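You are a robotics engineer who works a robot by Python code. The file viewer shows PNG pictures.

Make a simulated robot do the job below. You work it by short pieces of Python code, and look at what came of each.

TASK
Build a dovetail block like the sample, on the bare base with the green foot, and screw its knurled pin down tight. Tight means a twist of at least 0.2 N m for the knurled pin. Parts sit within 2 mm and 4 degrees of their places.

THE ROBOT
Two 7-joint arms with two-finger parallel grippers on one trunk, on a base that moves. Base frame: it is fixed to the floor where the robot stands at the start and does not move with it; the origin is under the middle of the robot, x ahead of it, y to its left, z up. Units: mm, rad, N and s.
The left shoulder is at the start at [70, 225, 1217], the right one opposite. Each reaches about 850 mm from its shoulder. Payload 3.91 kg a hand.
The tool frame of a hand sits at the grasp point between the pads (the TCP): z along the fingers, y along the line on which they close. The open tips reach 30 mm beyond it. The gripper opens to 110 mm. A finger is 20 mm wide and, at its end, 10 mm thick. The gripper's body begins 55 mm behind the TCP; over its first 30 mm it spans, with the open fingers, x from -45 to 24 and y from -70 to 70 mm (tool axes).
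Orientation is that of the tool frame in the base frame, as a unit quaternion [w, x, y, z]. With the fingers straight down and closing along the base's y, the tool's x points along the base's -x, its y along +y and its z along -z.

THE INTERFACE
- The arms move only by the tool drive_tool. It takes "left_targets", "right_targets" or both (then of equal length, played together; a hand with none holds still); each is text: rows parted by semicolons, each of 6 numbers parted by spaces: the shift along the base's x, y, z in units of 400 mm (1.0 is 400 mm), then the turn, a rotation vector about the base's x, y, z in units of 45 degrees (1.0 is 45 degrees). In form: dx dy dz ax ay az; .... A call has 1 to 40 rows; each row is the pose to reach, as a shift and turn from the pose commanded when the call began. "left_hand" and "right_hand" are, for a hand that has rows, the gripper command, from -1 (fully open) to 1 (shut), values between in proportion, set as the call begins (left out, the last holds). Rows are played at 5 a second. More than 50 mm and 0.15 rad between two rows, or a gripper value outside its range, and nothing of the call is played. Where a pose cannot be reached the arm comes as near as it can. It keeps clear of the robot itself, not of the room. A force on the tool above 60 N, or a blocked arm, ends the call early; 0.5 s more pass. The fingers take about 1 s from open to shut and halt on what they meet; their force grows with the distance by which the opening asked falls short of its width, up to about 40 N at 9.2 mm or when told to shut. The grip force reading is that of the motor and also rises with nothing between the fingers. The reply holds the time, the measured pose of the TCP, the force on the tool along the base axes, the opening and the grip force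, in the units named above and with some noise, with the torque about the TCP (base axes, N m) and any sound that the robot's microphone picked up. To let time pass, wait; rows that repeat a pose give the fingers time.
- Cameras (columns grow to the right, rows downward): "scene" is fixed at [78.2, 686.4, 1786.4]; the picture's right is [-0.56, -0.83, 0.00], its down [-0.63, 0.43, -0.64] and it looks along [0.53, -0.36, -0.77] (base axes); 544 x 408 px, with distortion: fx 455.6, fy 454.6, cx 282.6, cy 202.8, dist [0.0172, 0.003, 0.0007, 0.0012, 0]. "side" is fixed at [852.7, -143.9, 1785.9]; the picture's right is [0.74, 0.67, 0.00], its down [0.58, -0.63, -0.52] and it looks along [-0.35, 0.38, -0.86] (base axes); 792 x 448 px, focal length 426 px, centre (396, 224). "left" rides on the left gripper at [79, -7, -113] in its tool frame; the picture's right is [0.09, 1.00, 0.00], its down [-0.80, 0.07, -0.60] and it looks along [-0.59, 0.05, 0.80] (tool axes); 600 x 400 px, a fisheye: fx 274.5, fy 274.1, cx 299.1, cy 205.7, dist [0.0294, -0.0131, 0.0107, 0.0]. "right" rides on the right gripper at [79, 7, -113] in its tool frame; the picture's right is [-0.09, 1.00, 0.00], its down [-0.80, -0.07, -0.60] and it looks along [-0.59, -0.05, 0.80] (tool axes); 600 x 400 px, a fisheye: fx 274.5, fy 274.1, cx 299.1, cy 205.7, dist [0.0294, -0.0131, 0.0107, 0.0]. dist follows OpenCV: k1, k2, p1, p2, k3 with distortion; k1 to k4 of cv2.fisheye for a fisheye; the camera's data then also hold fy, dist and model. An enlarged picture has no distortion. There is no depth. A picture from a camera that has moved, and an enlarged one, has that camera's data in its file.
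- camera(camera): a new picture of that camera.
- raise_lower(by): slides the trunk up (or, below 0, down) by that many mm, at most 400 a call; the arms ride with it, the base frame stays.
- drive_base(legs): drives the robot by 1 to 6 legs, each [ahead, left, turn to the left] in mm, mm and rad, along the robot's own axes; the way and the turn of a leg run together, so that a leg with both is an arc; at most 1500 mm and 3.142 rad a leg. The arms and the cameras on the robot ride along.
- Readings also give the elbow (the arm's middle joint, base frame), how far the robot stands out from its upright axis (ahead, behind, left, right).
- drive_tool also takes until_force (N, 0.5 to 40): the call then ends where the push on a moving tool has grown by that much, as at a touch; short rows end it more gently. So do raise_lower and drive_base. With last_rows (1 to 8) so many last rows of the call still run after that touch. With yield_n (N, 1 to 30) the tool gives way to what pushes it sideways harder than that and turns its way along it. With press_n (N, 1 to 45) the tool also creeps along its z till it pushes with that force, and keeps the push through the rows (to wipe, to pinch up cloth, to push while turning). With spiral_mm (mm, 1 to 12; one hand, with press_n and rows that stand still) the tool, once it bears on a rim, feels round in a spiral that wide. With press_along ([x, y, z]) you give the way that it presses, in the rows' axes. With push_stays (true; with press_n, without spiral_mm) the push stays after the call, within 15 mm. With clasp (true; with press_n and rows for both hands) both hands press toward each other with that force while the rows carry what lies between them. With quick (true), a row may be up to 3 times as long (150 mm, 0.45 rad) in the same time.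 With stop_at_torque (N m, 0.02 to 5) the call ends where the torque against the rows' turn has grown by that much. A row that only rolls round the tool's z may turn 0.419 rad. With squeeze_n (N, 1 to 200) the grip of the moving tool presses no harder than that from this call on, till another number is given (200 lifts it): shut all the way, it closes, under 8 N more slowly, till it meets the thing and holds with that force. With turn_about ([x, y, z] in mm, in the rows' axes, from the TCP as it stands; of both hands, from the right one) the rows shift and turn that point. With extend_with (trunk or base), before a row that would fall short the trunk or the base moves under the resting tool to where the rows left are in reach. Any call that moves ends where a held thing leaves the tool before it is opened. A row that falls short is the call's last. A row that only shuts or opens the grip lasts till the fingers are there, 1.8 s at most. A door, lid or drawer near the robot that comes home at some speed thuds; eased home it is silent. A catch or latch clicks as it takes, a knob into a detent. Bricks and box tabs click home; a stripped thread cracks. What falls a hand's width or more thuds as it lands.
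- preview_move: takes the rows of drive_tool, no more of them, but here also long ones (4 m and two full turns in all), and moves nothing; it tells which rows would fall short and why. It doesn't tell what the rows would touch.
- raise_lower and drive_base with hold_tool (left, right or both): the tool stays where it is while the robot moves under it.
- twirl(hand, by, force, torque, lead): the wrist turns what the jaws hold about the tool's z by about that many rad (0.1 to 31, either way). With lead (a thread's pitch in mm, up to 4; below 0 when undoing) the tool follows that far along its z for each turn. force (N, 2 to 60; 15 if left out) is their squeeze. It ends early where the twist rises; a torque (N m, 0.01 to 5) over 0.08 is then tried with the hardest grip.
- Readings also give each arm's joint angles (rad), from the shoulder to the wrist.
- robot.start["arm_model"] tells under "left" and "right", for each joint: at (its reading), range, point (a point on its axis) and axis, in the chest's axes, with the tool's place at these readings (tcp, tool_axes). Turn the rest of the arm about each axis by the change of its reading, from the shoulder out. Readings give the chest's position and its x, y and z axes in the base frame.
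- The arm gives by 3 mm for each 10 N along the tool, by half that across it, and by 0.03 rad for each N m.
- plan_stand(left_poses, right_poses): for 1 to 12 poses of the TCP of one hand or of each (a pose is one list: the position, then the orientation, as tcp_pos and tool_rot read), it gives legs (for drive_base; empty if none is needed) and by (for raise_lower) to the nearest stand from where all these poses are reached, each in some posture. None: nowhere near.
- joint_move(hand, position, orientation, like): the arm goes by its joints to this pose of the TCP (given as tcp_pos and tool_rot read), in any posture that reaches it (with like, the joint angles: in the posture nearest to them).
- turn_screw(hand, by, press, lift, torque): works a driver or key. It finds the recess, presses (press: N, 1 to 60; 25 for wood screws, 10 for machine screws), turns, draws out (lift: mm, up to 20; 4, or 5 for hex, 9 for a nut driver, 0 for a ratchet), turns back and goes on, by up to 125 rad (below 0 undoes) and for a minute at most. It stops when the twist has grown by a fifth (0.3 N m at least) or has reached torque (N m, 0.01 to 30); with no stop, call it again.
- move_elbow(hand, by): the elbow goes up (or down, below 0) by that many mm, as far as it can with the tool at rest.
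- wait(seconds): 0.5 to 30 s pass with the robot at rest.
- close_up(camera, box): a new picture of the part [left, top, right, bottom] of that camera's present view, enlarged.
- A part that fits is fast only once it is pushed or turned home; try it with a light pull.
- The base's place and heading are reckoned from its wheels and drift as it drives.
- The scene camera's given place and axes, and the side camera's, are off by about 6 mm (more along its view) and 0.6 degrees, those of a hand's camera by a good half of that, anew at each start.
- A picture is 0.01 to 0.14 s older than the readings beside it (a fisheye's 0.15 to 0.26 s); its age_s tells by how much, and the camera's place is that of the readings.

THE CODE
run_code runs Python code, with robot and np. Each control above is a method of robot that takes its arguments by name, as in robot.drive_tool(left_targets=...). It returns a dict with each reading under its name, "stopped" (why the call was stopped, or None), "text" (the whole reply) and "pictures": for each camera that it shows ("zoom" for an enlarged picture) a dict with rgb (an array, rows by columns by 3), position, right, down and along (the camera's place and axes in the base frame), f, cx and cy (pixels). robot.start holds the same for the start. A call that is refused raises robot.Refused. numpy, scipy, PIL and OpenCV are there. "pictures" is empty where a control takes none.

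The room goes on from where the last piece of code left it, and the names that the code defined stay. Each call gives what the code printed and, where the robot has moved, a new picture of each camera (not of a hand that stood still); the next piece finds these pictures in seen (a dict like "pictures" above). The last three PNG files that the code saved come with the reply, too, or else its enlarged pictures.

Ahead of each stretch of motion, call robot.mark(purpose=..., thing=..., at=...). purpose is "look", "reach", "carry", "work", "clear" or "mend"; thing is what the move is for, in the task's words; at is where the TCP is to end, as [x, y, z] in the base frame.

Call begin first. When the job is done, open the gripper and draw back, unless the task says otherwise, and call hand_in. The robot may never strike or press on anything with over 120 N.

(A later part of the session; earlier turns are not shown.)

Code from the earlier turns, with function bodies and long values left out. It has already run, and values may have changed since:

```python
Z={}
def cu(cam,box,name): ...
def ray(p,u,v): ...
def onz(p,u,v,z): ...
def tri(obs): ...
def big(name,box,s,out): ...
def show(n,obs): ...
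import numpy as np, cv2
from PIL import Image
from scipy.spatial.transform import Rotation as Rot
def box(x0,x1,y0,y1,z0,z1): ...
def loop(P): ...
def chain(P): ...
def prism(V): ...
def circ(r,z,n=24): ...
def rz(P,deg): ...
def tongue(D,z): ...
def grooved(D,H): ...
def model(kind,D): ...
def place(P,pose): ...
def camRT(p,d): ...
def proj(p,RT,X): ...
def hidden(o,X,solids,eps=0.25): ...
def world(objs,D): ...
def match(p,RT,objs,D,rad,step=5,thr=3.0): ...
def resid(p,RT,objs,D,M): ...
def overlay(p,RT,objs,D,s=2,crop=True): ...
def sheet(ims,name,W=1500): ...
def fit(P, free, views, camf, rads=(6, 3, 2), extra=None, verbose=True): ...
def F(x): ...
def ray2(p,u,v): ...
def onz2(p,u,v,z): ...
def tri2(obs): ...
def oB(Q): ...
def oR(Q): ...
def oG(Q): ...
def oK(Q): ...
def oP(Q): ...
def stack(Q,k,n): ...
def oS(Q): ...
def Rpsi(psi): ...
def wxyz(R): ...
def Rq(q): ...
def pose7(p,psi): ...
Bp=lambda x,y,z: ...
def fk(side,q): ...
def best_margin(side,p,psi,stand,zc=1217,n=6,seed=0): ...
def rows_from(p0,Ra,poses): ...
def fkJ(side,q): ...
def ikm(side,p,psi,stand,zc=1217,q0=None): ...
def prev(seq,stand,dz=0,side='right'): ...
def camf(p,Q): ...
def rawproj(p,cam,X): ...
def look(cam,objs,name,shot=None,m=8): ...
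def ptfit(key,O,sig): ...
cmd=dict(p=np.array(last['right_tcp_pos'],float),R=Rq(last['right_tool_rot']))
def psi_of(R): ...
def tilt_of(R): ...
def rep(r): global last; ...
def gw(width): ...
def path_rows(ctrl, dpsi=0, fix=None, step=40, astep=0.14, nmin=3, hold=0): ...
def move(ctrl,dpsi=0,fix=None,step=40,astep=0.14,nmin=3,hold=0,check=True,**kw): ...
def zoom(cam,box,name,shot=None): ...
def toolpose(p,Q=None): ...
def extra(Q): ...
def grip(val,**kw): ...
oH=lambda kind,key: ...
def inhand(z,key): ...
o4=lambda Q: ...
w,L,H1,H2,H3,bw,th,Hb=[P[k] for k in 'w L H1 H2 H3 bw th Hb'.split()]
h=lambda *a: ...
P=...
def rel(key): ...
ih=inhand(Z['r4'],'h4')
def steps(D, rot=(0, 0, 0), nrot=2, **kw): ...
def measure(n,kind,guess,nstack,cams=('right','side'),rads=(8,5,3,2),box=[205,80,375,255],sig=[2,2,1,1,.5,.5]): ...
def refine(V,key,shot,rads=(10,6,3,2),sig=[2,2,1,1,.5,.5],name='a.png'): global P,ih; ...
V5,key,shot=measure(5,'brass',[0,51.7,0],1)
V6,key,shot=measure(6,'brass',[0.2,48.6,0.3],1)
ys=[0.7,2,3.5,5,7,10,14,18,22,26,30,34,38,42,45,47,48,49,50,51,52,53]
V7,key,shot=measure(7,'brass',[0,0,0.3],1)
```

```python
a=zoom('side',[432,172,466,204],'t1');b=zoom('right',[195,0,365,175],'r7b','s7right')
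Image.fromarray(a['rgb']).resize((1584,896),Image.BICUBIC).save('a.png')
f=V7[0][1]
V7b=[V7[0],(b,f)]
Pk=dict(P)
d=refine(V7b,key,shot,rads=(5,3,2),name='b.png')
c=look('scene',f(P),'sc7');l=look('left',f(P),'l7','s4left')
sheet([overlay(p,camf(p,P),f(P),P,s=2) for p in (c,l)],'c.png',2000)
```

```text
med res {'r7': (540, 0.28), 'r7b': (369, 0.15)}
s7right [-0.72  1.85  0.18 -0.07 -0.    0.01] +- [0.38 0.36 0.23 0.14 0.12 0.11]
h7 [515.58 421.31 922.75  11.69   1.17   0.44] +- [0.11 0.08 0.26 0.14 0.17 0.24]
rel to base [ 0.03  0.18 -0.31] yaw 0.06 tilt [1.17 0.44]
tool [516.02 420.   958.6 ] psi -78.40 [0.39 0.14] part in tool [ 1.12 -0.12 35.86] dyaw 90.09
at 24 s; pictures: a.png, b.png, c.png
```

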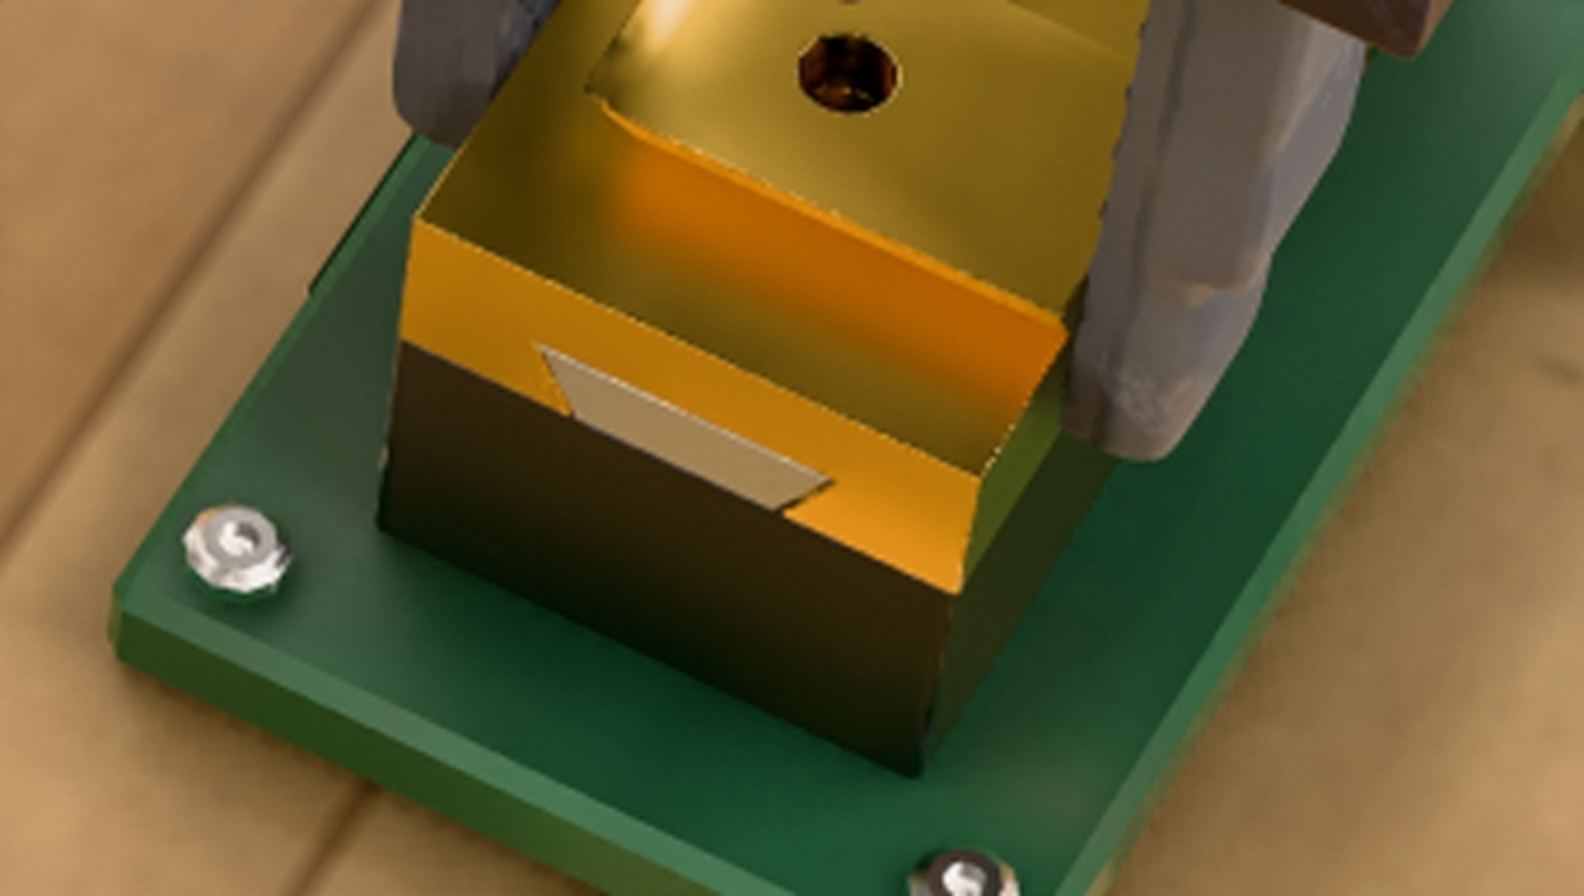

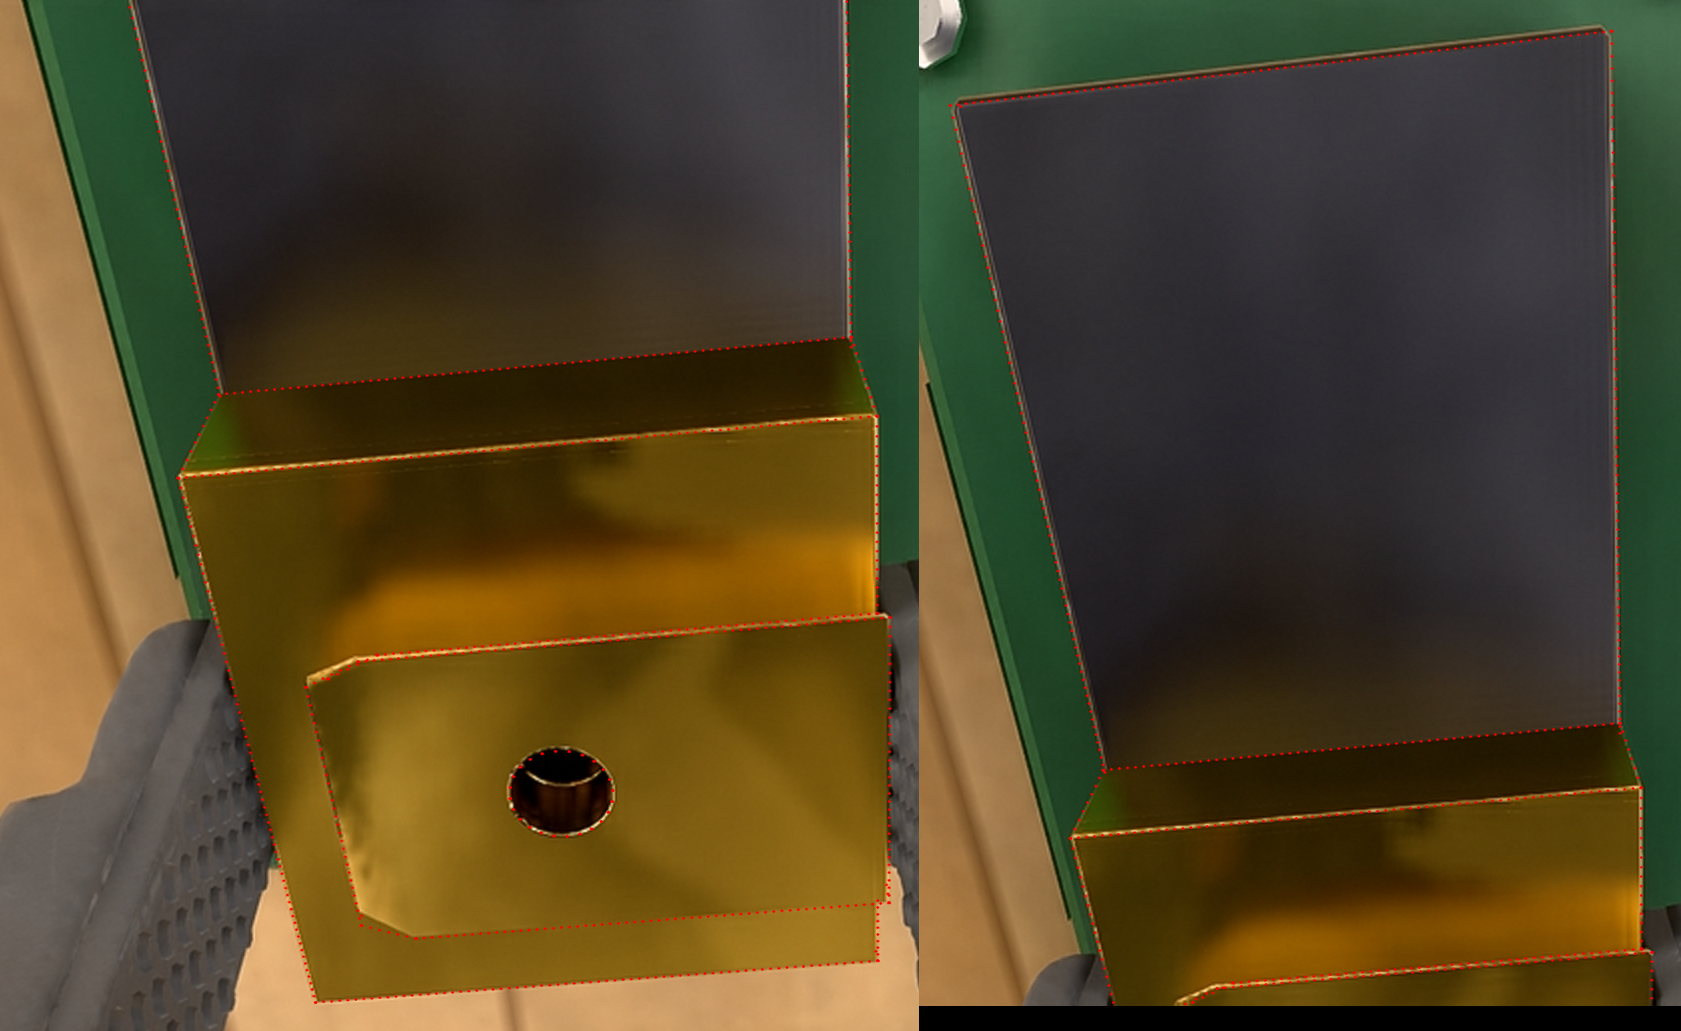

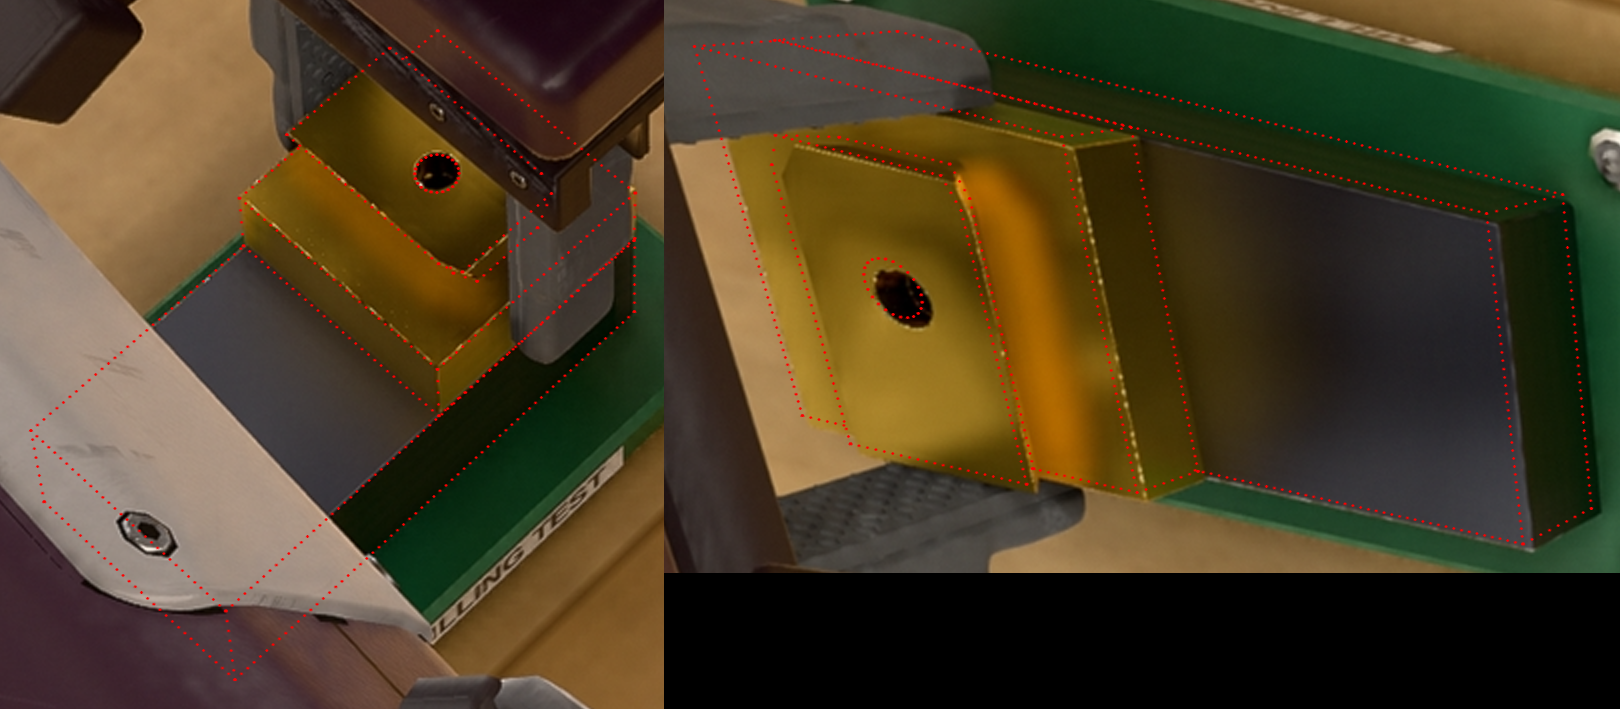

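```python
cmd['p']=cmd['p']+[-1.2,0,-0.2]
robot.mark(purpose='clear',thing='brass slider of the dovetail block',at=list(cmd['p']))
r=grip(gw(84))
g=np.array([P['G'][0],P['G'][1],914.3])
robot.mark(purpose='reach',thing='grey T-slot part of the dovetail block',at=list(g))
r=move([cmd['p']+[0,0,70],cmd['p']+[0,0,110],g+[0,0,130],g+[0,0,90],g+[0,0,35],g],dpsi=P['G'][2]-psi_of(cmd['R']),fix=[0.15,-0.1,0],step=26)
z=look('right',oG(P),'r8','s8right',m=16)
sheet([overlay(z,camf(z,P),oG(P),P,s=1,crop=False)],'a.png')
```

```text
t 26.1 stop None | tcp [516.1, 421.8, 957.3] cmd [516.73 418.15 956.7 ] psi -78.23 tilt [ 0.57 -0.02] | F [0.1, 0.1, 0.7] T [-0.04, -0.01, -0.03] w 83.6 g 0.1 
  q [2.011, -0.009, -1.972, 1.777, -1.08, 0.34, -1.222] chest [178.6, 235.2, 1216.2]
   ['right_mean force: [-0.08, -0.27, -1.12]', "right joints allow a turn about the tool's z of: [4.363, -1.92]"]
t 29.8 stop None | tcp [546.7, 174.3, 914.2] cmd [546.38 176.26 914.3 ] psi -126.87 tilt [0.   0.26] | F [-0.8, -0.2, 0.7] T [0.01, -0.01, 0.04] w 83.6 g 0.1 
  q [2.002, 0.819, -2.201, 2.342, -1.15, 0.005, -0.728] chest [179.0, 233.4, 1217.7]
   ["right joints allow a turn about the tool's z of: [3.665, -2.269]"]
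at 30 s; pictures: scene, right, side, a.png
```

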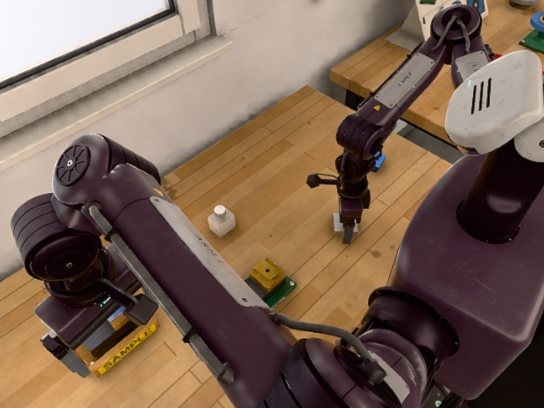

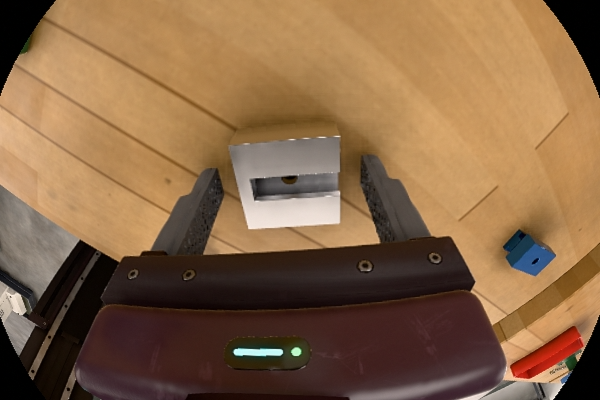

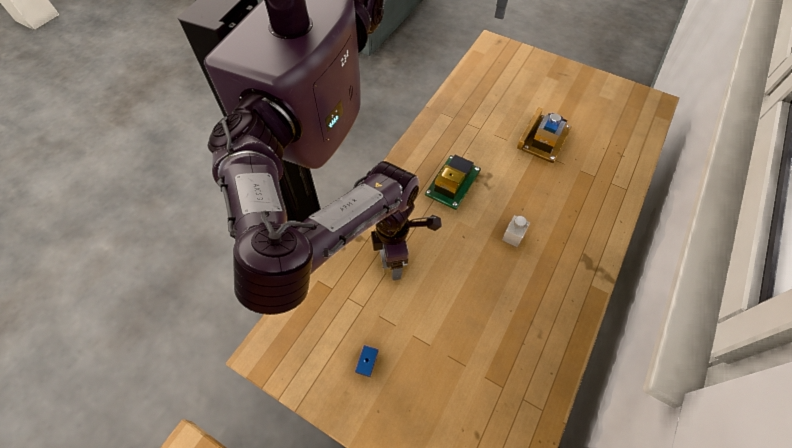

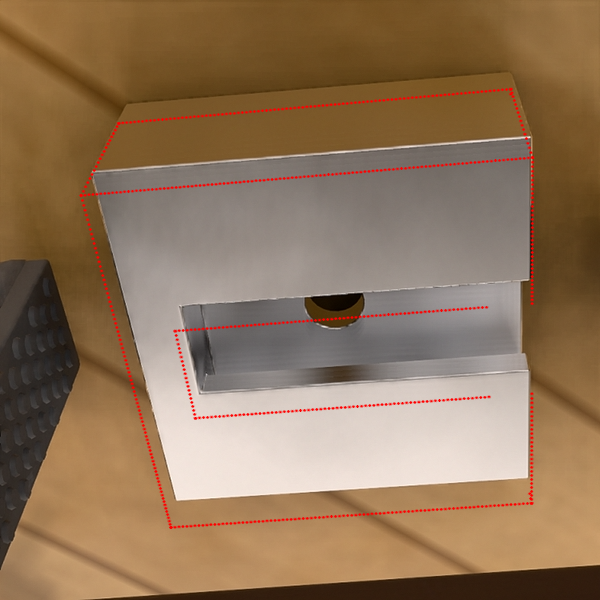

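```python
ptfit('s8right',[(oG,[-w,-w,H2],'r8',92,171),(oG,[-w,w,H2],'r8',532,137),(oG,[w,w,H2],'r8',528,477),(oG,[w,-w,H2],'r8',176,500),(oG,[-w,w,0],'r8',512,71),(oG,[-w,-w,0],'r8',126,104)],[3,3,3,.3,.3,.3])
V8=[(Z['r8'],oG),(look('right',oK(P),'r8_blue','s8right',m=10),oK)]
P=fit(P,{'s8right':(0,[2,2,2,.15,.15,.15])},V8,camf,rads=(8,5,3,2))
P['h8']=np.r_[oG(P)[0][1],0,0];ih=inhand(Z['r8'],'h8')
P['e1']=np.r_[Bp(0,0,0),P['B'][2],0,0];f1=lambda Q:oB(Q)+[('brass',Q['e1'])]
Ve1=[(look('side',f1(P),'sd8'),f1),(look('scene',f1(P),'sc8'),f1),(look('left',f1(P),'l8','s8left'),f1)]
P=fit(P,{'s8left':(0,[2,2,2,.2,.2,.2])},Ve1[2:],camf,rads=(10,6,3),verbose=False)
P=fit(P,{'s8left':(0,[2,2,2,.2,.2,.2]),'e1':(None,[2,2,.01,1,.01,.01])},Ve1,camf,rads=(4,3,2));rel('e1')
sheet([overlay(p,camf(p,P),f(P),P,s=1) for p,f in V8+Ve1],'a.png',1600)
r=grip(1)
```

```text
s8right [-0.85  2.79 -3.55 -0.32  0.2  -0.25] 1.349173286760447
med res {'r8': (450, 0.22), 'r8_blue': (300, 0.29)}
s8right [-0.21  3.68 -3.67 -0.01  0.02 -0.24] +- [0.09 0.2  0.09 0.07 0.03 0.02]
tool [545.49 174.98 919.34] psi -126.72 [0.18 0.31] part in tool [ 1.58  0.18 37.77] dyaw -0.16
med res {'sd8': (625, 0.48), 'sc8': (368, 0.47), 'l8': (612, 0.24)}
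s8left [-2.63 -1.4   0.92 -0.04 -0.02 -0.03] +- [0.82 0.88 0.86 0.11 0.11 0.08]
e1 [515.65 421.08 923.06  11.65  -0.    -0.  ] +- [0.05 0.06 0.01 0.12 0.01 0.01]
rel to base [ 0.05 -0.07  0.  ] yaw 0.02 tilt [-0. -0.]
t 31.6 stop None | tcp [546.5, 174.2, 914.1] cmd [546.38 176.26 914.3 ] psi -126.87 tilt [-0.21  0.15] | F [0.4, -0.6, 1.9] T [-0.03, 0.07, 0.01] w 55.5 g 40.2 
  q [2.0, 0.817, -2.199, 2.344, -1.154, 0.002, -0.723] chest [178.9, 233.2, 1217.7]
   ['right_mean force: [0.33, 0.24, 0.4]', "right joints allow a turn about the tool's z of: [3.665, -2.269]"]
at 32 s; pictures: scene, right, side, a.png
```

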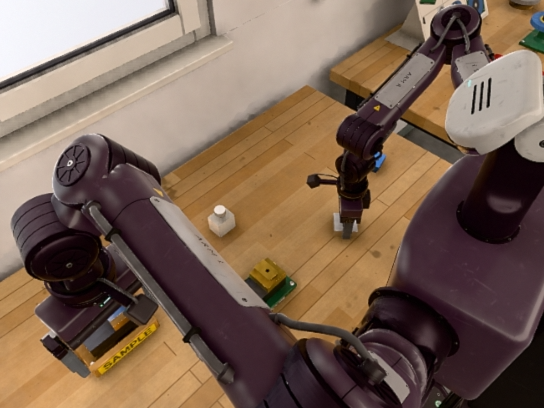

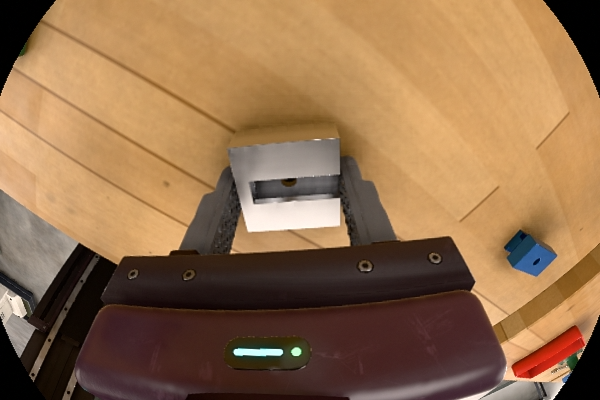

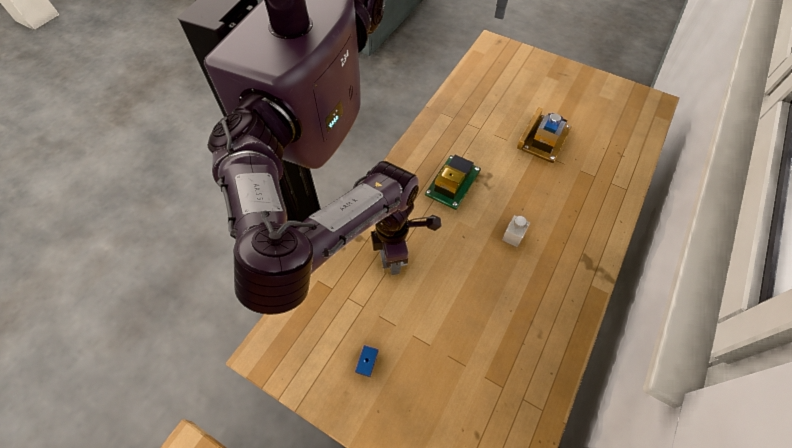

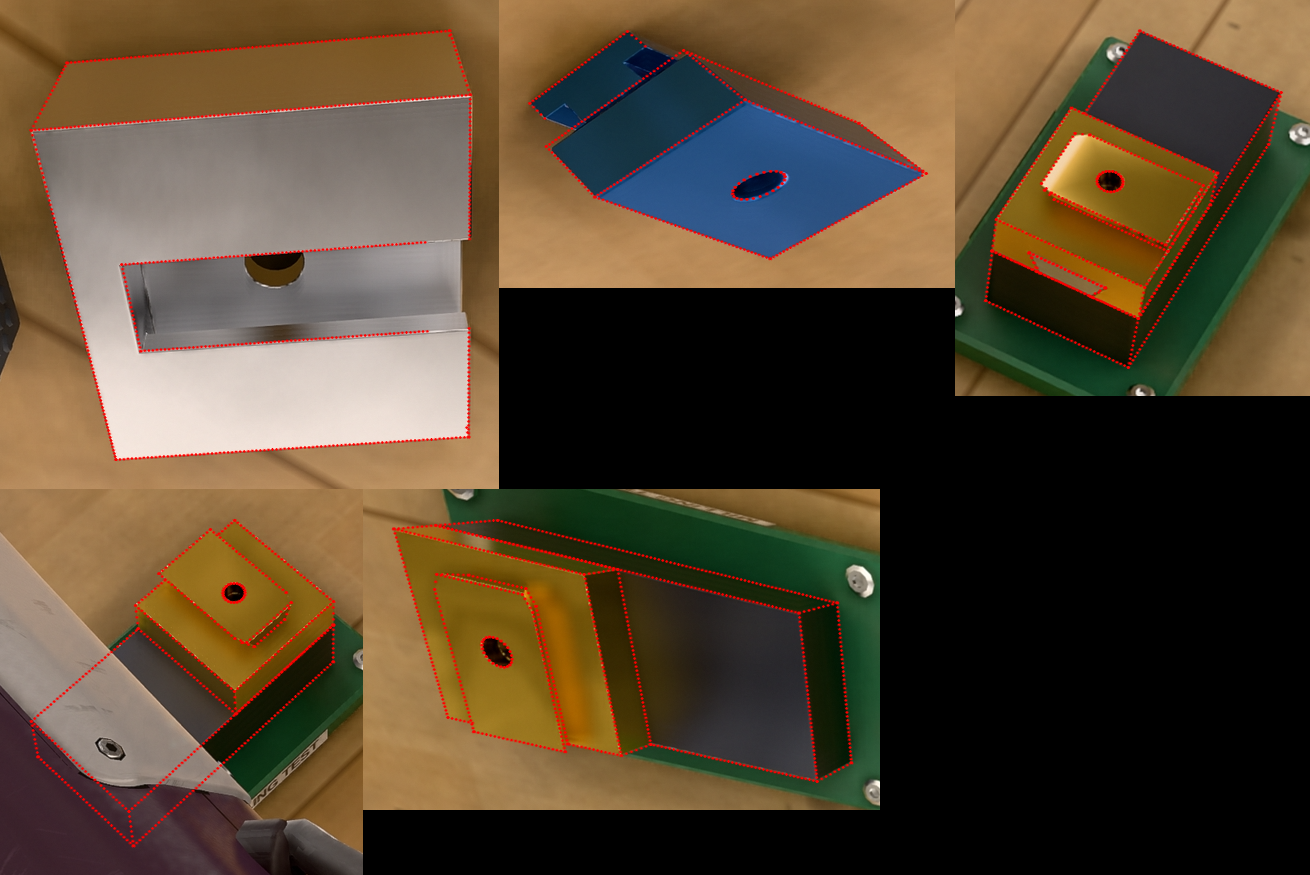

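```python
z=zoom('right',[205,80,375,255],'r9','s9right')
Rt,t=toolpose(z);print(t,tilt_of(Rot.from_matrix(Rt)))
P['h9']=np.r_[t+Rt@[1.6,0,34.5],psi_of(Rot.from_matrix(Rt)),0,0]
P=fit(P,{'h9':(None,[3,3,3,2,1,1])},[(z,oH('grey','h9'))],camf,rads=(12,8,5,3,2))
ih=inhand(z,'h9')
sheet([overlay(z,camf(z,P),oH('grey','h9')(P),P,s=2)],'a.png')
def path_rows(ctrl,dpsi=0,fix=None,step=40,astep=0.14,nmin=3,hold=0):
    from math import comb
    C=np.array([cmd['p']]+[np.array(c,float) for c in ctrl]);k=len(C)-1;u=np.linspace(0,1,400)
    B=sum(comb(k,i)*(u**i*(1-u)**(k-i))[:,None]*C[i] for i in range(k+1));s=np.r_[0,np.cumsum(np.linalg.norm(np.diff(B,axis=0),axis=1))]+u*1e-6
    fix=np.zeros(3) if fix is None else np.array(fix,float)
    for n in range(0,34):
        v=np.r_[.3,.65,np.ones(n),.65,.3,.08,.01];f=np.cumsum(v)/v.sum()
        if v.max()/v.sum()*s[-1]<=step and v.max()/v.sum()*abs(np.radians(dpsi))<=astep: break
    out=[]
    for x in f:
        p=np.array([np.interp(x*s[-1],s,B[:,j]) for j in range(3)]);Rr=Rot.from_rotvec(np.radians(fix)*x)*Rot.from_euler('z',dpsi*x,degrees=True);rv=Rr.as_rotvec()
        if abs(dpsi*x)>90 and rv[2]*dpsi<0: rv=rv*(1-2*np.pi/np.linalg.norm(rv))
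        out.append(np.r_[(p-cmd['p'])/400,np.degrees(rv)/45])
    out+=[out[-1]]*hold
    return '; '.join(' '.join('%.6f'%v for v in o) for o in out),p,Rr*cmd['R']
tg=Bp(-50.5+ih[0],0,0);tg[2]=914.2+42+H1+12
ctrl=[cmd['p']+[0,0,110],tg+[-10,-20,75],tg]
rows,_,_=path_rows(ctrl,dpsi=P['B'][2]-psi_of(cmd['R']));print(tg,len(rows.split(';')),robot.preview_move(right_targets=rows)['text'])
print(np.array([rz(np.array(list(map(float,x.split()))[:3])*400+cmd['p']-Bp(0,0,35),-P['B'][2]) for x in rows.split(';')]))
```

```text
[545.27 175.81 913.51] [0.03 0.04]
med res {'r9': (409, 0.18)}
h9 [ 545.92  176.99  877.77 -126.93   -0.04   -0.08] +- [0.1  0.07 0.12 0.12 0.17 0.22]
tool [545.27 175.81 913.51] psi -126.93 [0.03 0.04] part in tool [ 1.34 -0.16 35.74] dyaw 0.00
[467.44 411.23 985.91] 22 every row is in reach
[[ -19.23 -245.87  -38.47]
 [ -19.54 -244.25  -27.14]
 [ -20.62 -238.51  -10.53]
 [ -22.3  -229.42    4.45]
 [ -24.43 -217.81   17.53]
 [ -26.83 -204.43   28.76]
 [ -29.4  -189.83   38.29]
 [ -32.06 -174.35   46.32]
 [ -34.77 -158.24   52.97]
 [ -37.46 -141.66   58.34]
 [ -40.12 -124.73   62.48]
 [ -42.69 -107.52   65.38]
 [ -45.14  -90.13   66.97]
 [ -47.41  -72.65   67.11]
 [ -49.4   -55.2    65.51]
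 [ -50.96  -38.06   61.71]
 [ -51.81  -21.86   54.89]
 [ -51.44   -8.19   43.9 ]
 [ -50.25   -2.13   34.29]
 [ -49.44   -0.39   29.37]
 [ -49.19   -0.04   28.02]
 [ -49.16   -0.     27.85]]
at 32 s; pictures: scene, side, a.png
```

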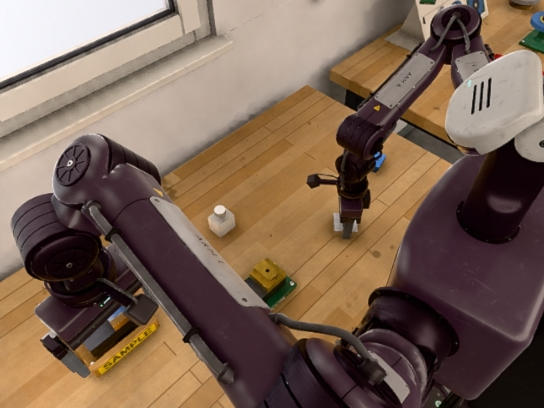

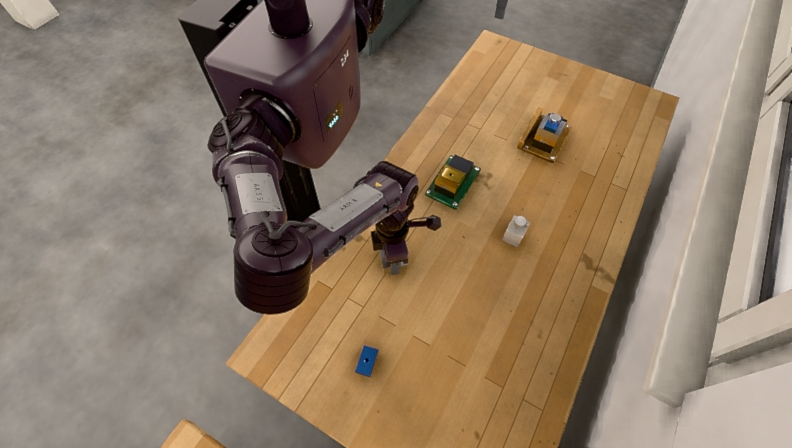

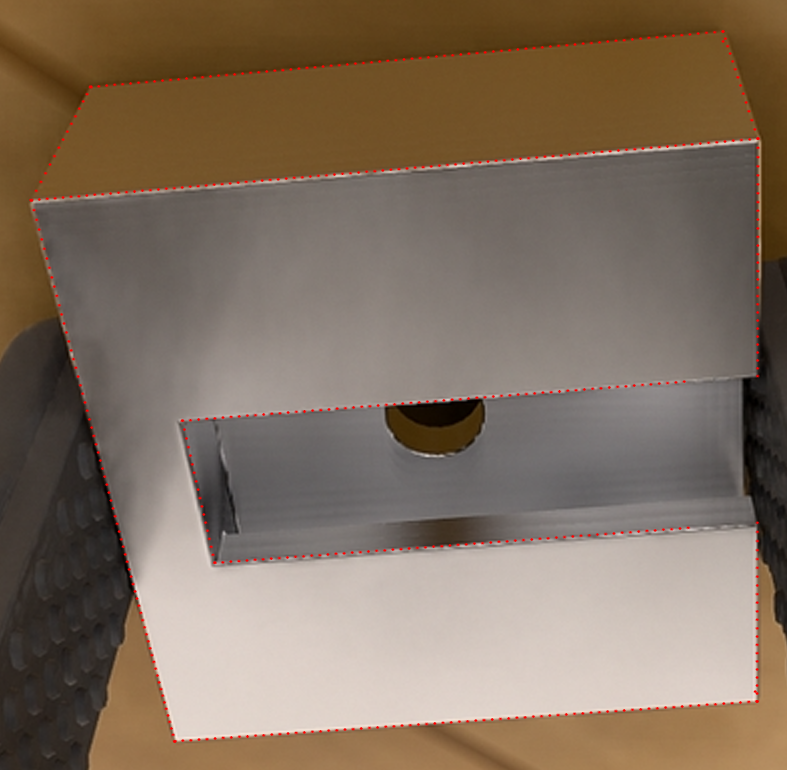

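```python
robot.mark(purpose='carry',thing='grey T-slot part of the dovetail block',at=list(tg-[0,0,11]))
r=move(ctrl,dpsi=P['B'][2]-psi_of(cmd['R']))
V10,key,shot=measure(10,'grey',[-50.5,-1,H1+11],2);d=refine(V10,key,shot,rads=(12,8,5,3,2),sig=[2,2,2,1,.5,.5])
```

```text
t 36.8 stop None | tcp [467.9, 411.8, 987.1] cmd [467.44 411.23 985.91] psi 11.71 tilt [-0.14  0.22] | F [0.2, -0.4, -2.0] T [0.04, 0.0, 0.01] w 55.5 g 40.0 
  q [2.199, -0.045, -1.963, 1.929, -0.958, 0.447, -2.587] chest [179.0, 235.0, 1216.2]
   ["right joints allow a turn about the tool's z of: [5.76, -0.524]"]
init shot [-1.29 -0.2  -0.38] tool by camera [468.   411.86 987.31]
med res {'r10': (513, 0.27), 'sd10': (667, 0.25)}
s10right [-1.53  0.06 -1.71 -0.16  0.08  0.06] +- [0.44 0.45 0.18 0.12 0.12 0.1 ]
h10 [466.04 409.98 953.39  11.43  -0.14   0.25] +- [0.1  0.16 0.2  0.13 0.23 0.16]
rel to base [-50.79  -0.94  30.32] yaw -0.20 tilt [-0.14  0.25]
tool [467.5  410.47 988.95] psi 11.48 [-0.08  0.12] part in tool [ 1.45 -0.15 35.56] dyaw -0.05
at 37 s; pictures: scene, right, side, a.png
```

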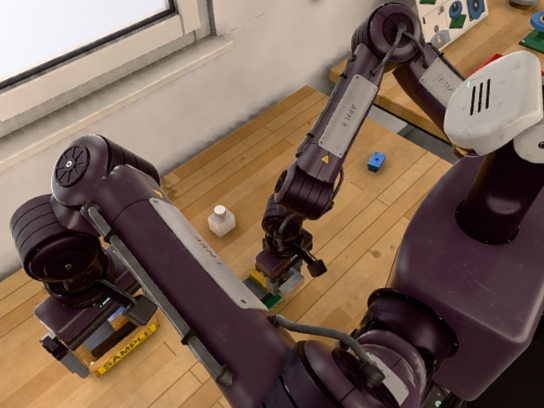

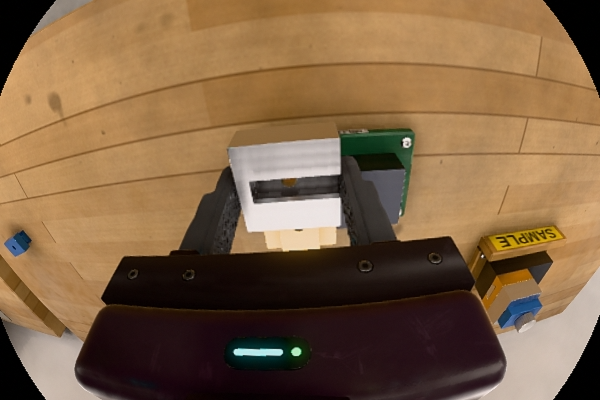

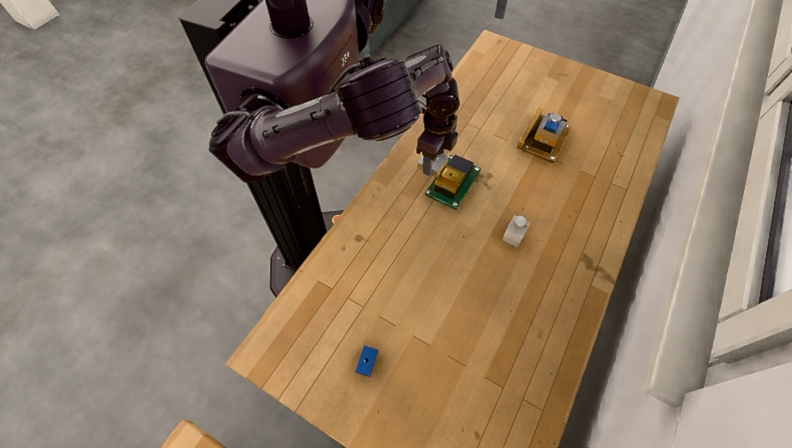

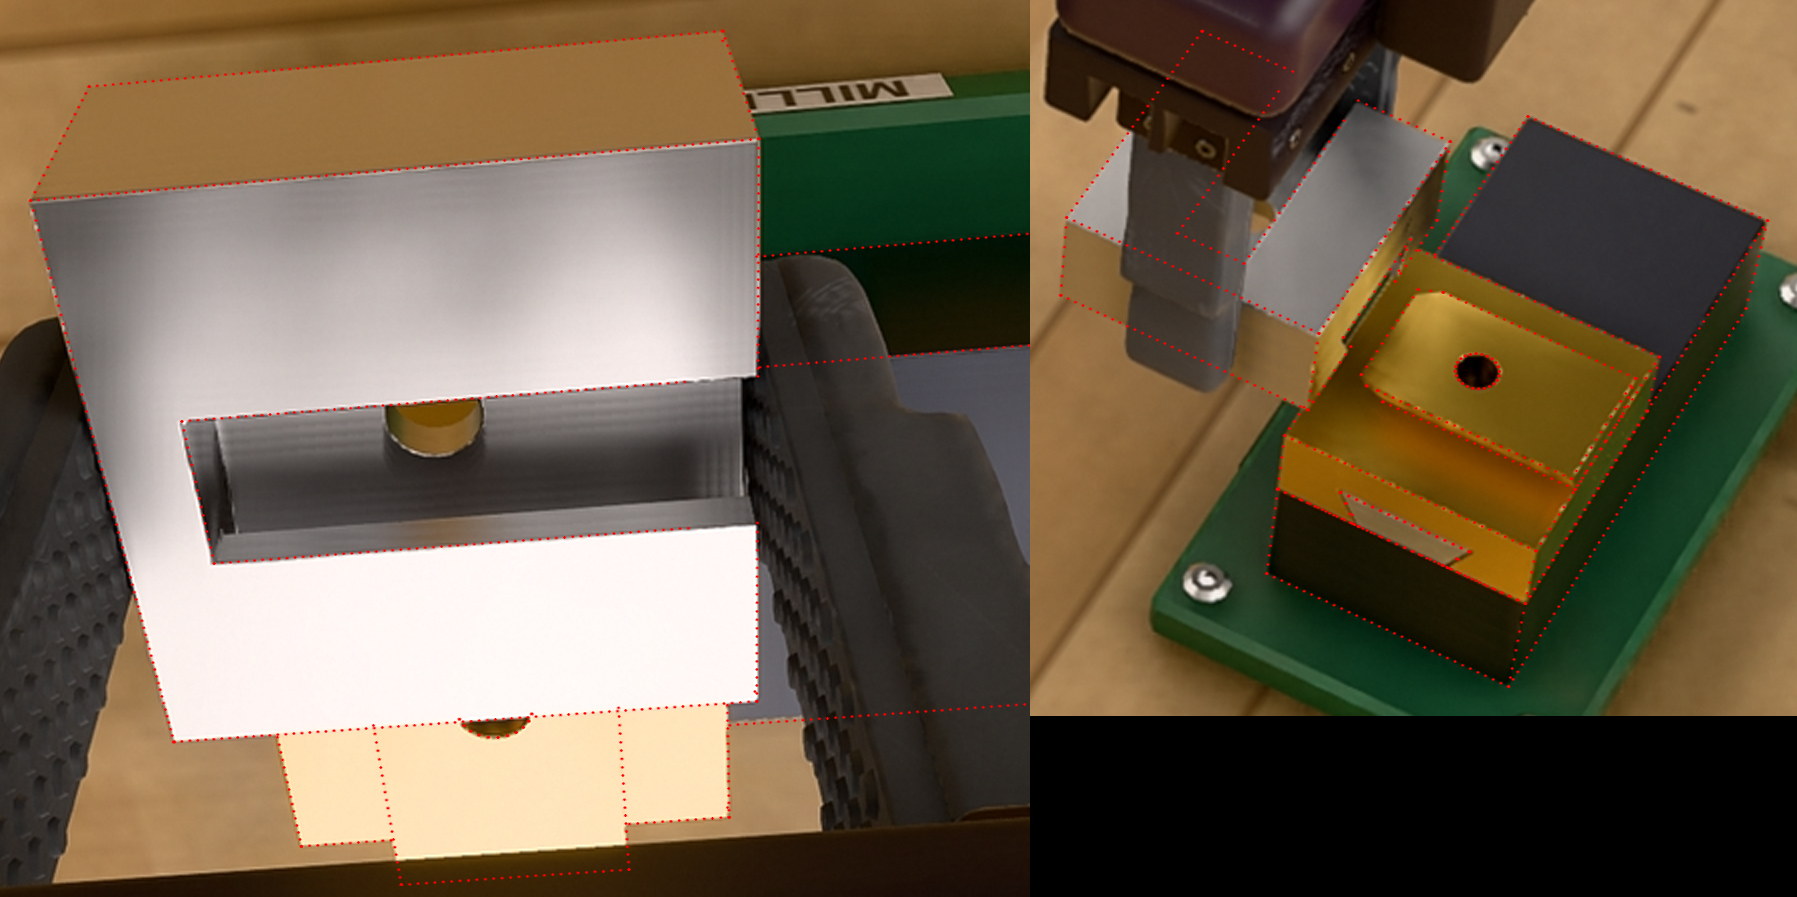

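```python
r=steps([[0,.4,-3.5],[0,.8,-7.5],[0,.8,-10.3]]+[[0,.8,-z] for z in np.arange(11.3,15.6,0.6)],rot=(0.1,-0.15,0.1),until_force=2.2)
V11,key,shot=measure(11,'grey',[-50.3,0,H1+.3],2);d=refine(V11,key,shot,rads=(12,8,5,3,2),sig=[2,2,1,1,.5,.5])
```

```text
t 38.8 stop stopped in row 7 (right hand): the force on the tool changed by as much as was asked; the commanded pose now lies on the row's line, as far along as the tool got | tcp [468.5, 411.2, 974.1] cmd [468.5 411.2 974.1] psi 11.48 tilt [ 0.13 -0.1 ] | F [-0.2, -0.2, -1.7] T [-0.02, -0.01, -0.03] w 55.5 g 40.2 
  q [2.175, -0.059, -1.983, 1.929, -0.944, 0.41, -2.58] chest [179.1, 235.0, 1216.2]
   ["right joints allow a turn about the tool's z of: [5.76, -0.524]", "stopped in row 7 (right hand): the force on the tool changed by as much as was asked; the commanded pose now lies on the row's line, as far along as the tool got"]
init shot [-1.62 -0.48 -2.87] tool by camera [469.57 413.19 974.64]
med res {'r11': (504, 0.26), 'sd11': (677, 0.25)}
s11right [-2.58 -1.04 -2.88 -0.01 -0.06  0.06] +- [0.41 0.42 0.17 0.12 0.12 0.11]
h11 [465.89 409.86 940.89  11.36   0.09   0.14] +- [0.1  0.13 0.18 0.13 0.21 0.16]
rel to base [-50.95  -1.02  17.83] yaw -0.27 tilt [0.09 0.14]
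tool [467.35 410.19 976.33] psi 11.41 [ 0.14 -0.09] part in tool [ 1.56 -0.1  35.43] dyaw -0.05
at 39 s; pictures: scene, right, side, a.png
```

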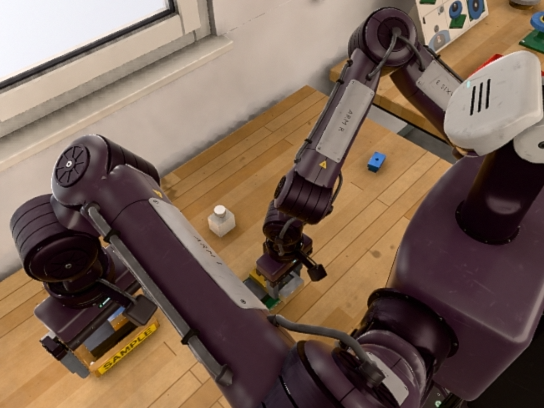

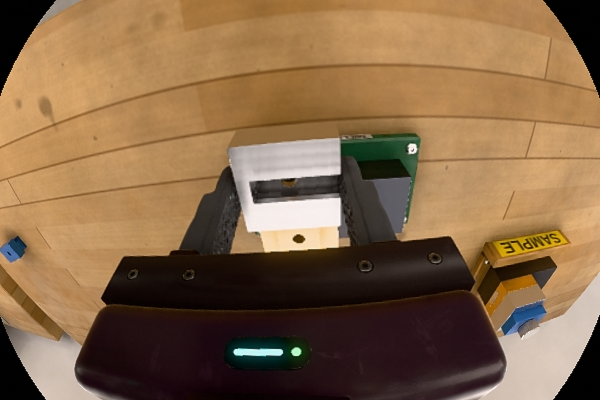

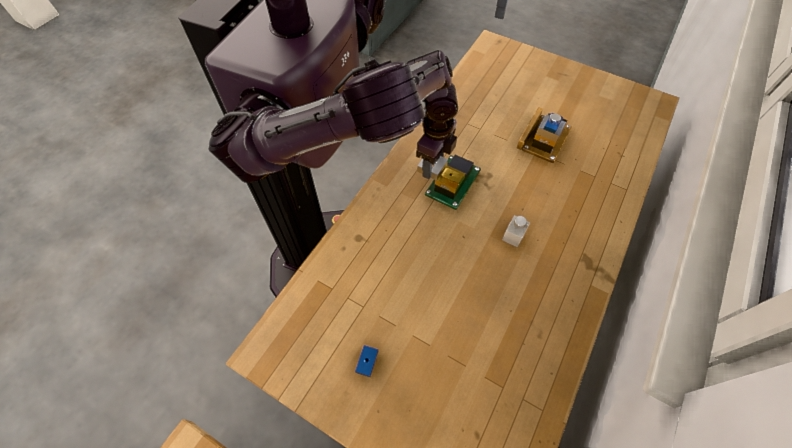

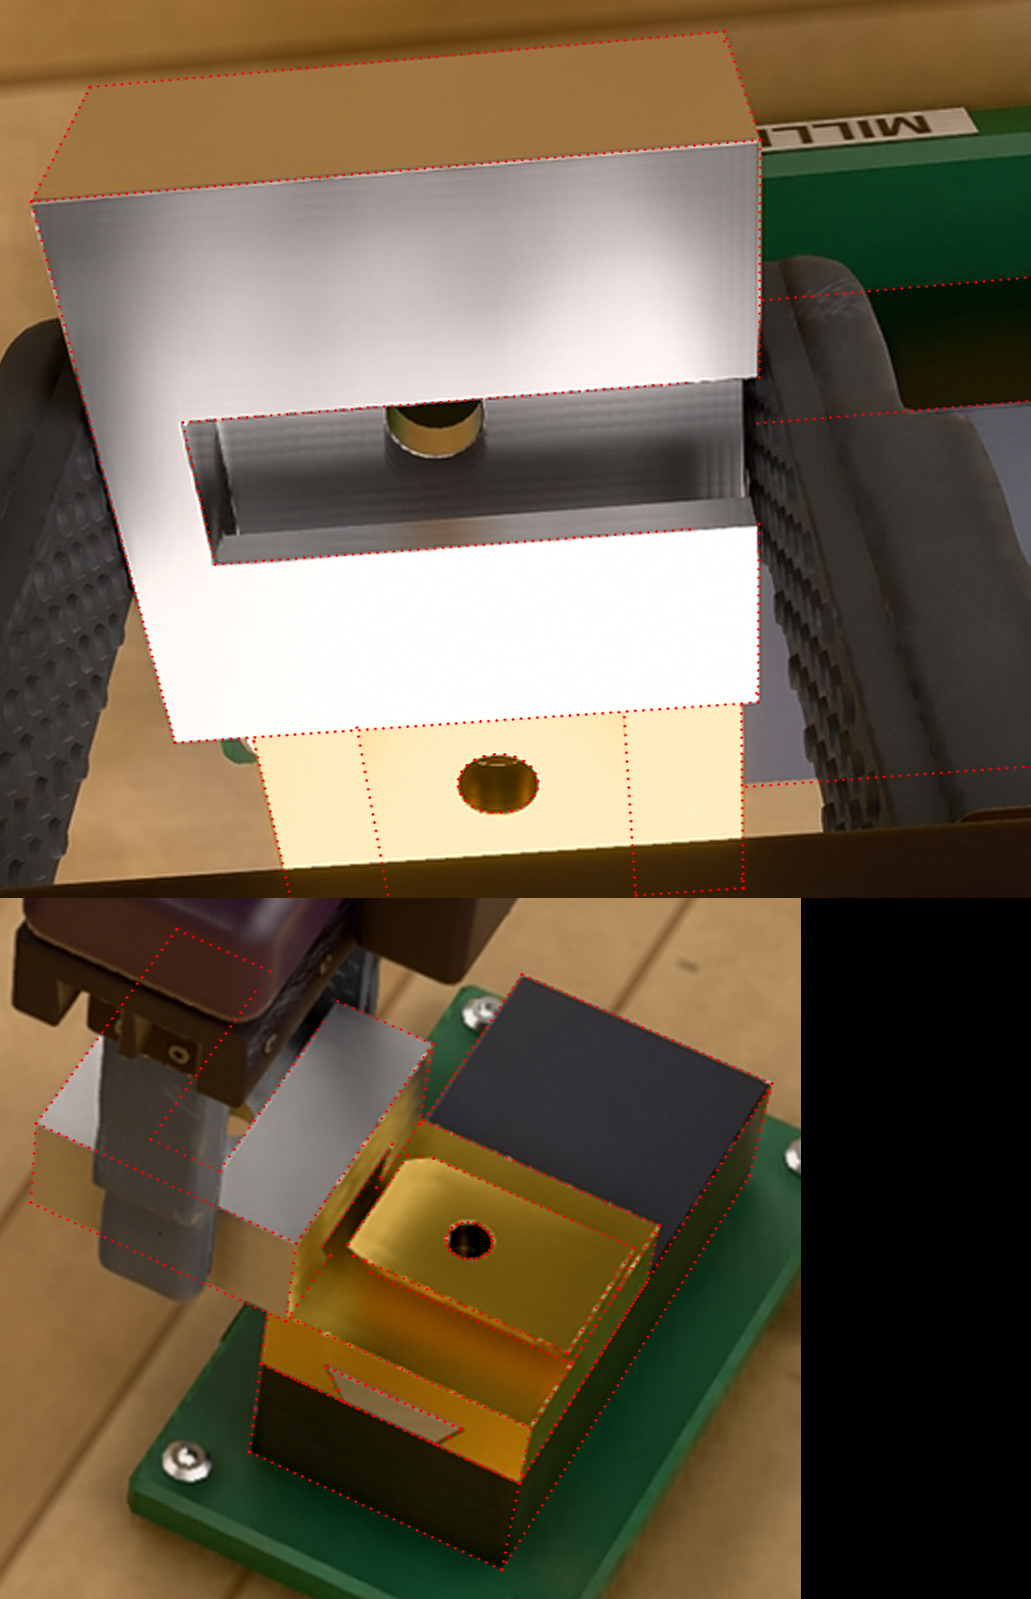

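```python
robot.mark(purpose='work',thing='grey T-slot part onto the dovetail of the brass slider',at=[*Bp(1.5,0,0)[:2],974.5])
xs=[1,2.5,4,5.5,7,9,12,16,20,24,28,32,36,40,44,47,49,50,51,52,53,54]
r=steps([[x,0.6,-0.3] for x in xs],rot=(0,0,0.2),until_force=12)
V12,key,shot=measure(12,'grey',[0,0,H1+.1],2,box=[205,60,460,255]);d=refine(V12,key,shot,rads=(12,8,5,3,2),sig=[2,2,.3,1,.5,.5])
```

```text
t 43.6 stop None | tcp [518.5, 422.2, 975.1] cmd [521.27 422.67 973.8 ] psi 11.93 tilt [-0.1  -0.13] | F [-6.1, 1.8, 0.1] T [0.01, 0.01, -0.06] w 55.5 g 39.9 
  q [2.166, -0.052, -2.066, 1.796, -0.929, 0.466, -2.73] chest [178.3, 235.6, 1217.0]
   ["right joints allow a turn about the tool's z of: [5.934, -0.349]"]
init shot [-2.03  0.49 -3.3 ] tool by camera [518.48 423.82 973.36]
med res {'r12': (530, 0.26), 'sd12': (471, 0.5)}
s12right [-1.8   0.13 -2.45 -0.1  -0.04  0.02] +- [0.39 0.34 0.28 0.11 0.11 0.08]
h12 [515.85 421.41 940.52  11.88   0.14   0.3 ] +- [0.12 0.18 0.17 0.16 0.26 0.23]
rel to base [ 0.31  0.22 17.46] yaw 0.25 tilt [0.14 0.3 ]
tool [517.57 421.8  975.56] psi 11.78 [-0.12 -0.02] part in tool [ 1.75  0.04 35.03] dyaw 0.10
at 44 s; pictures: scene, right, side, a.png
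```

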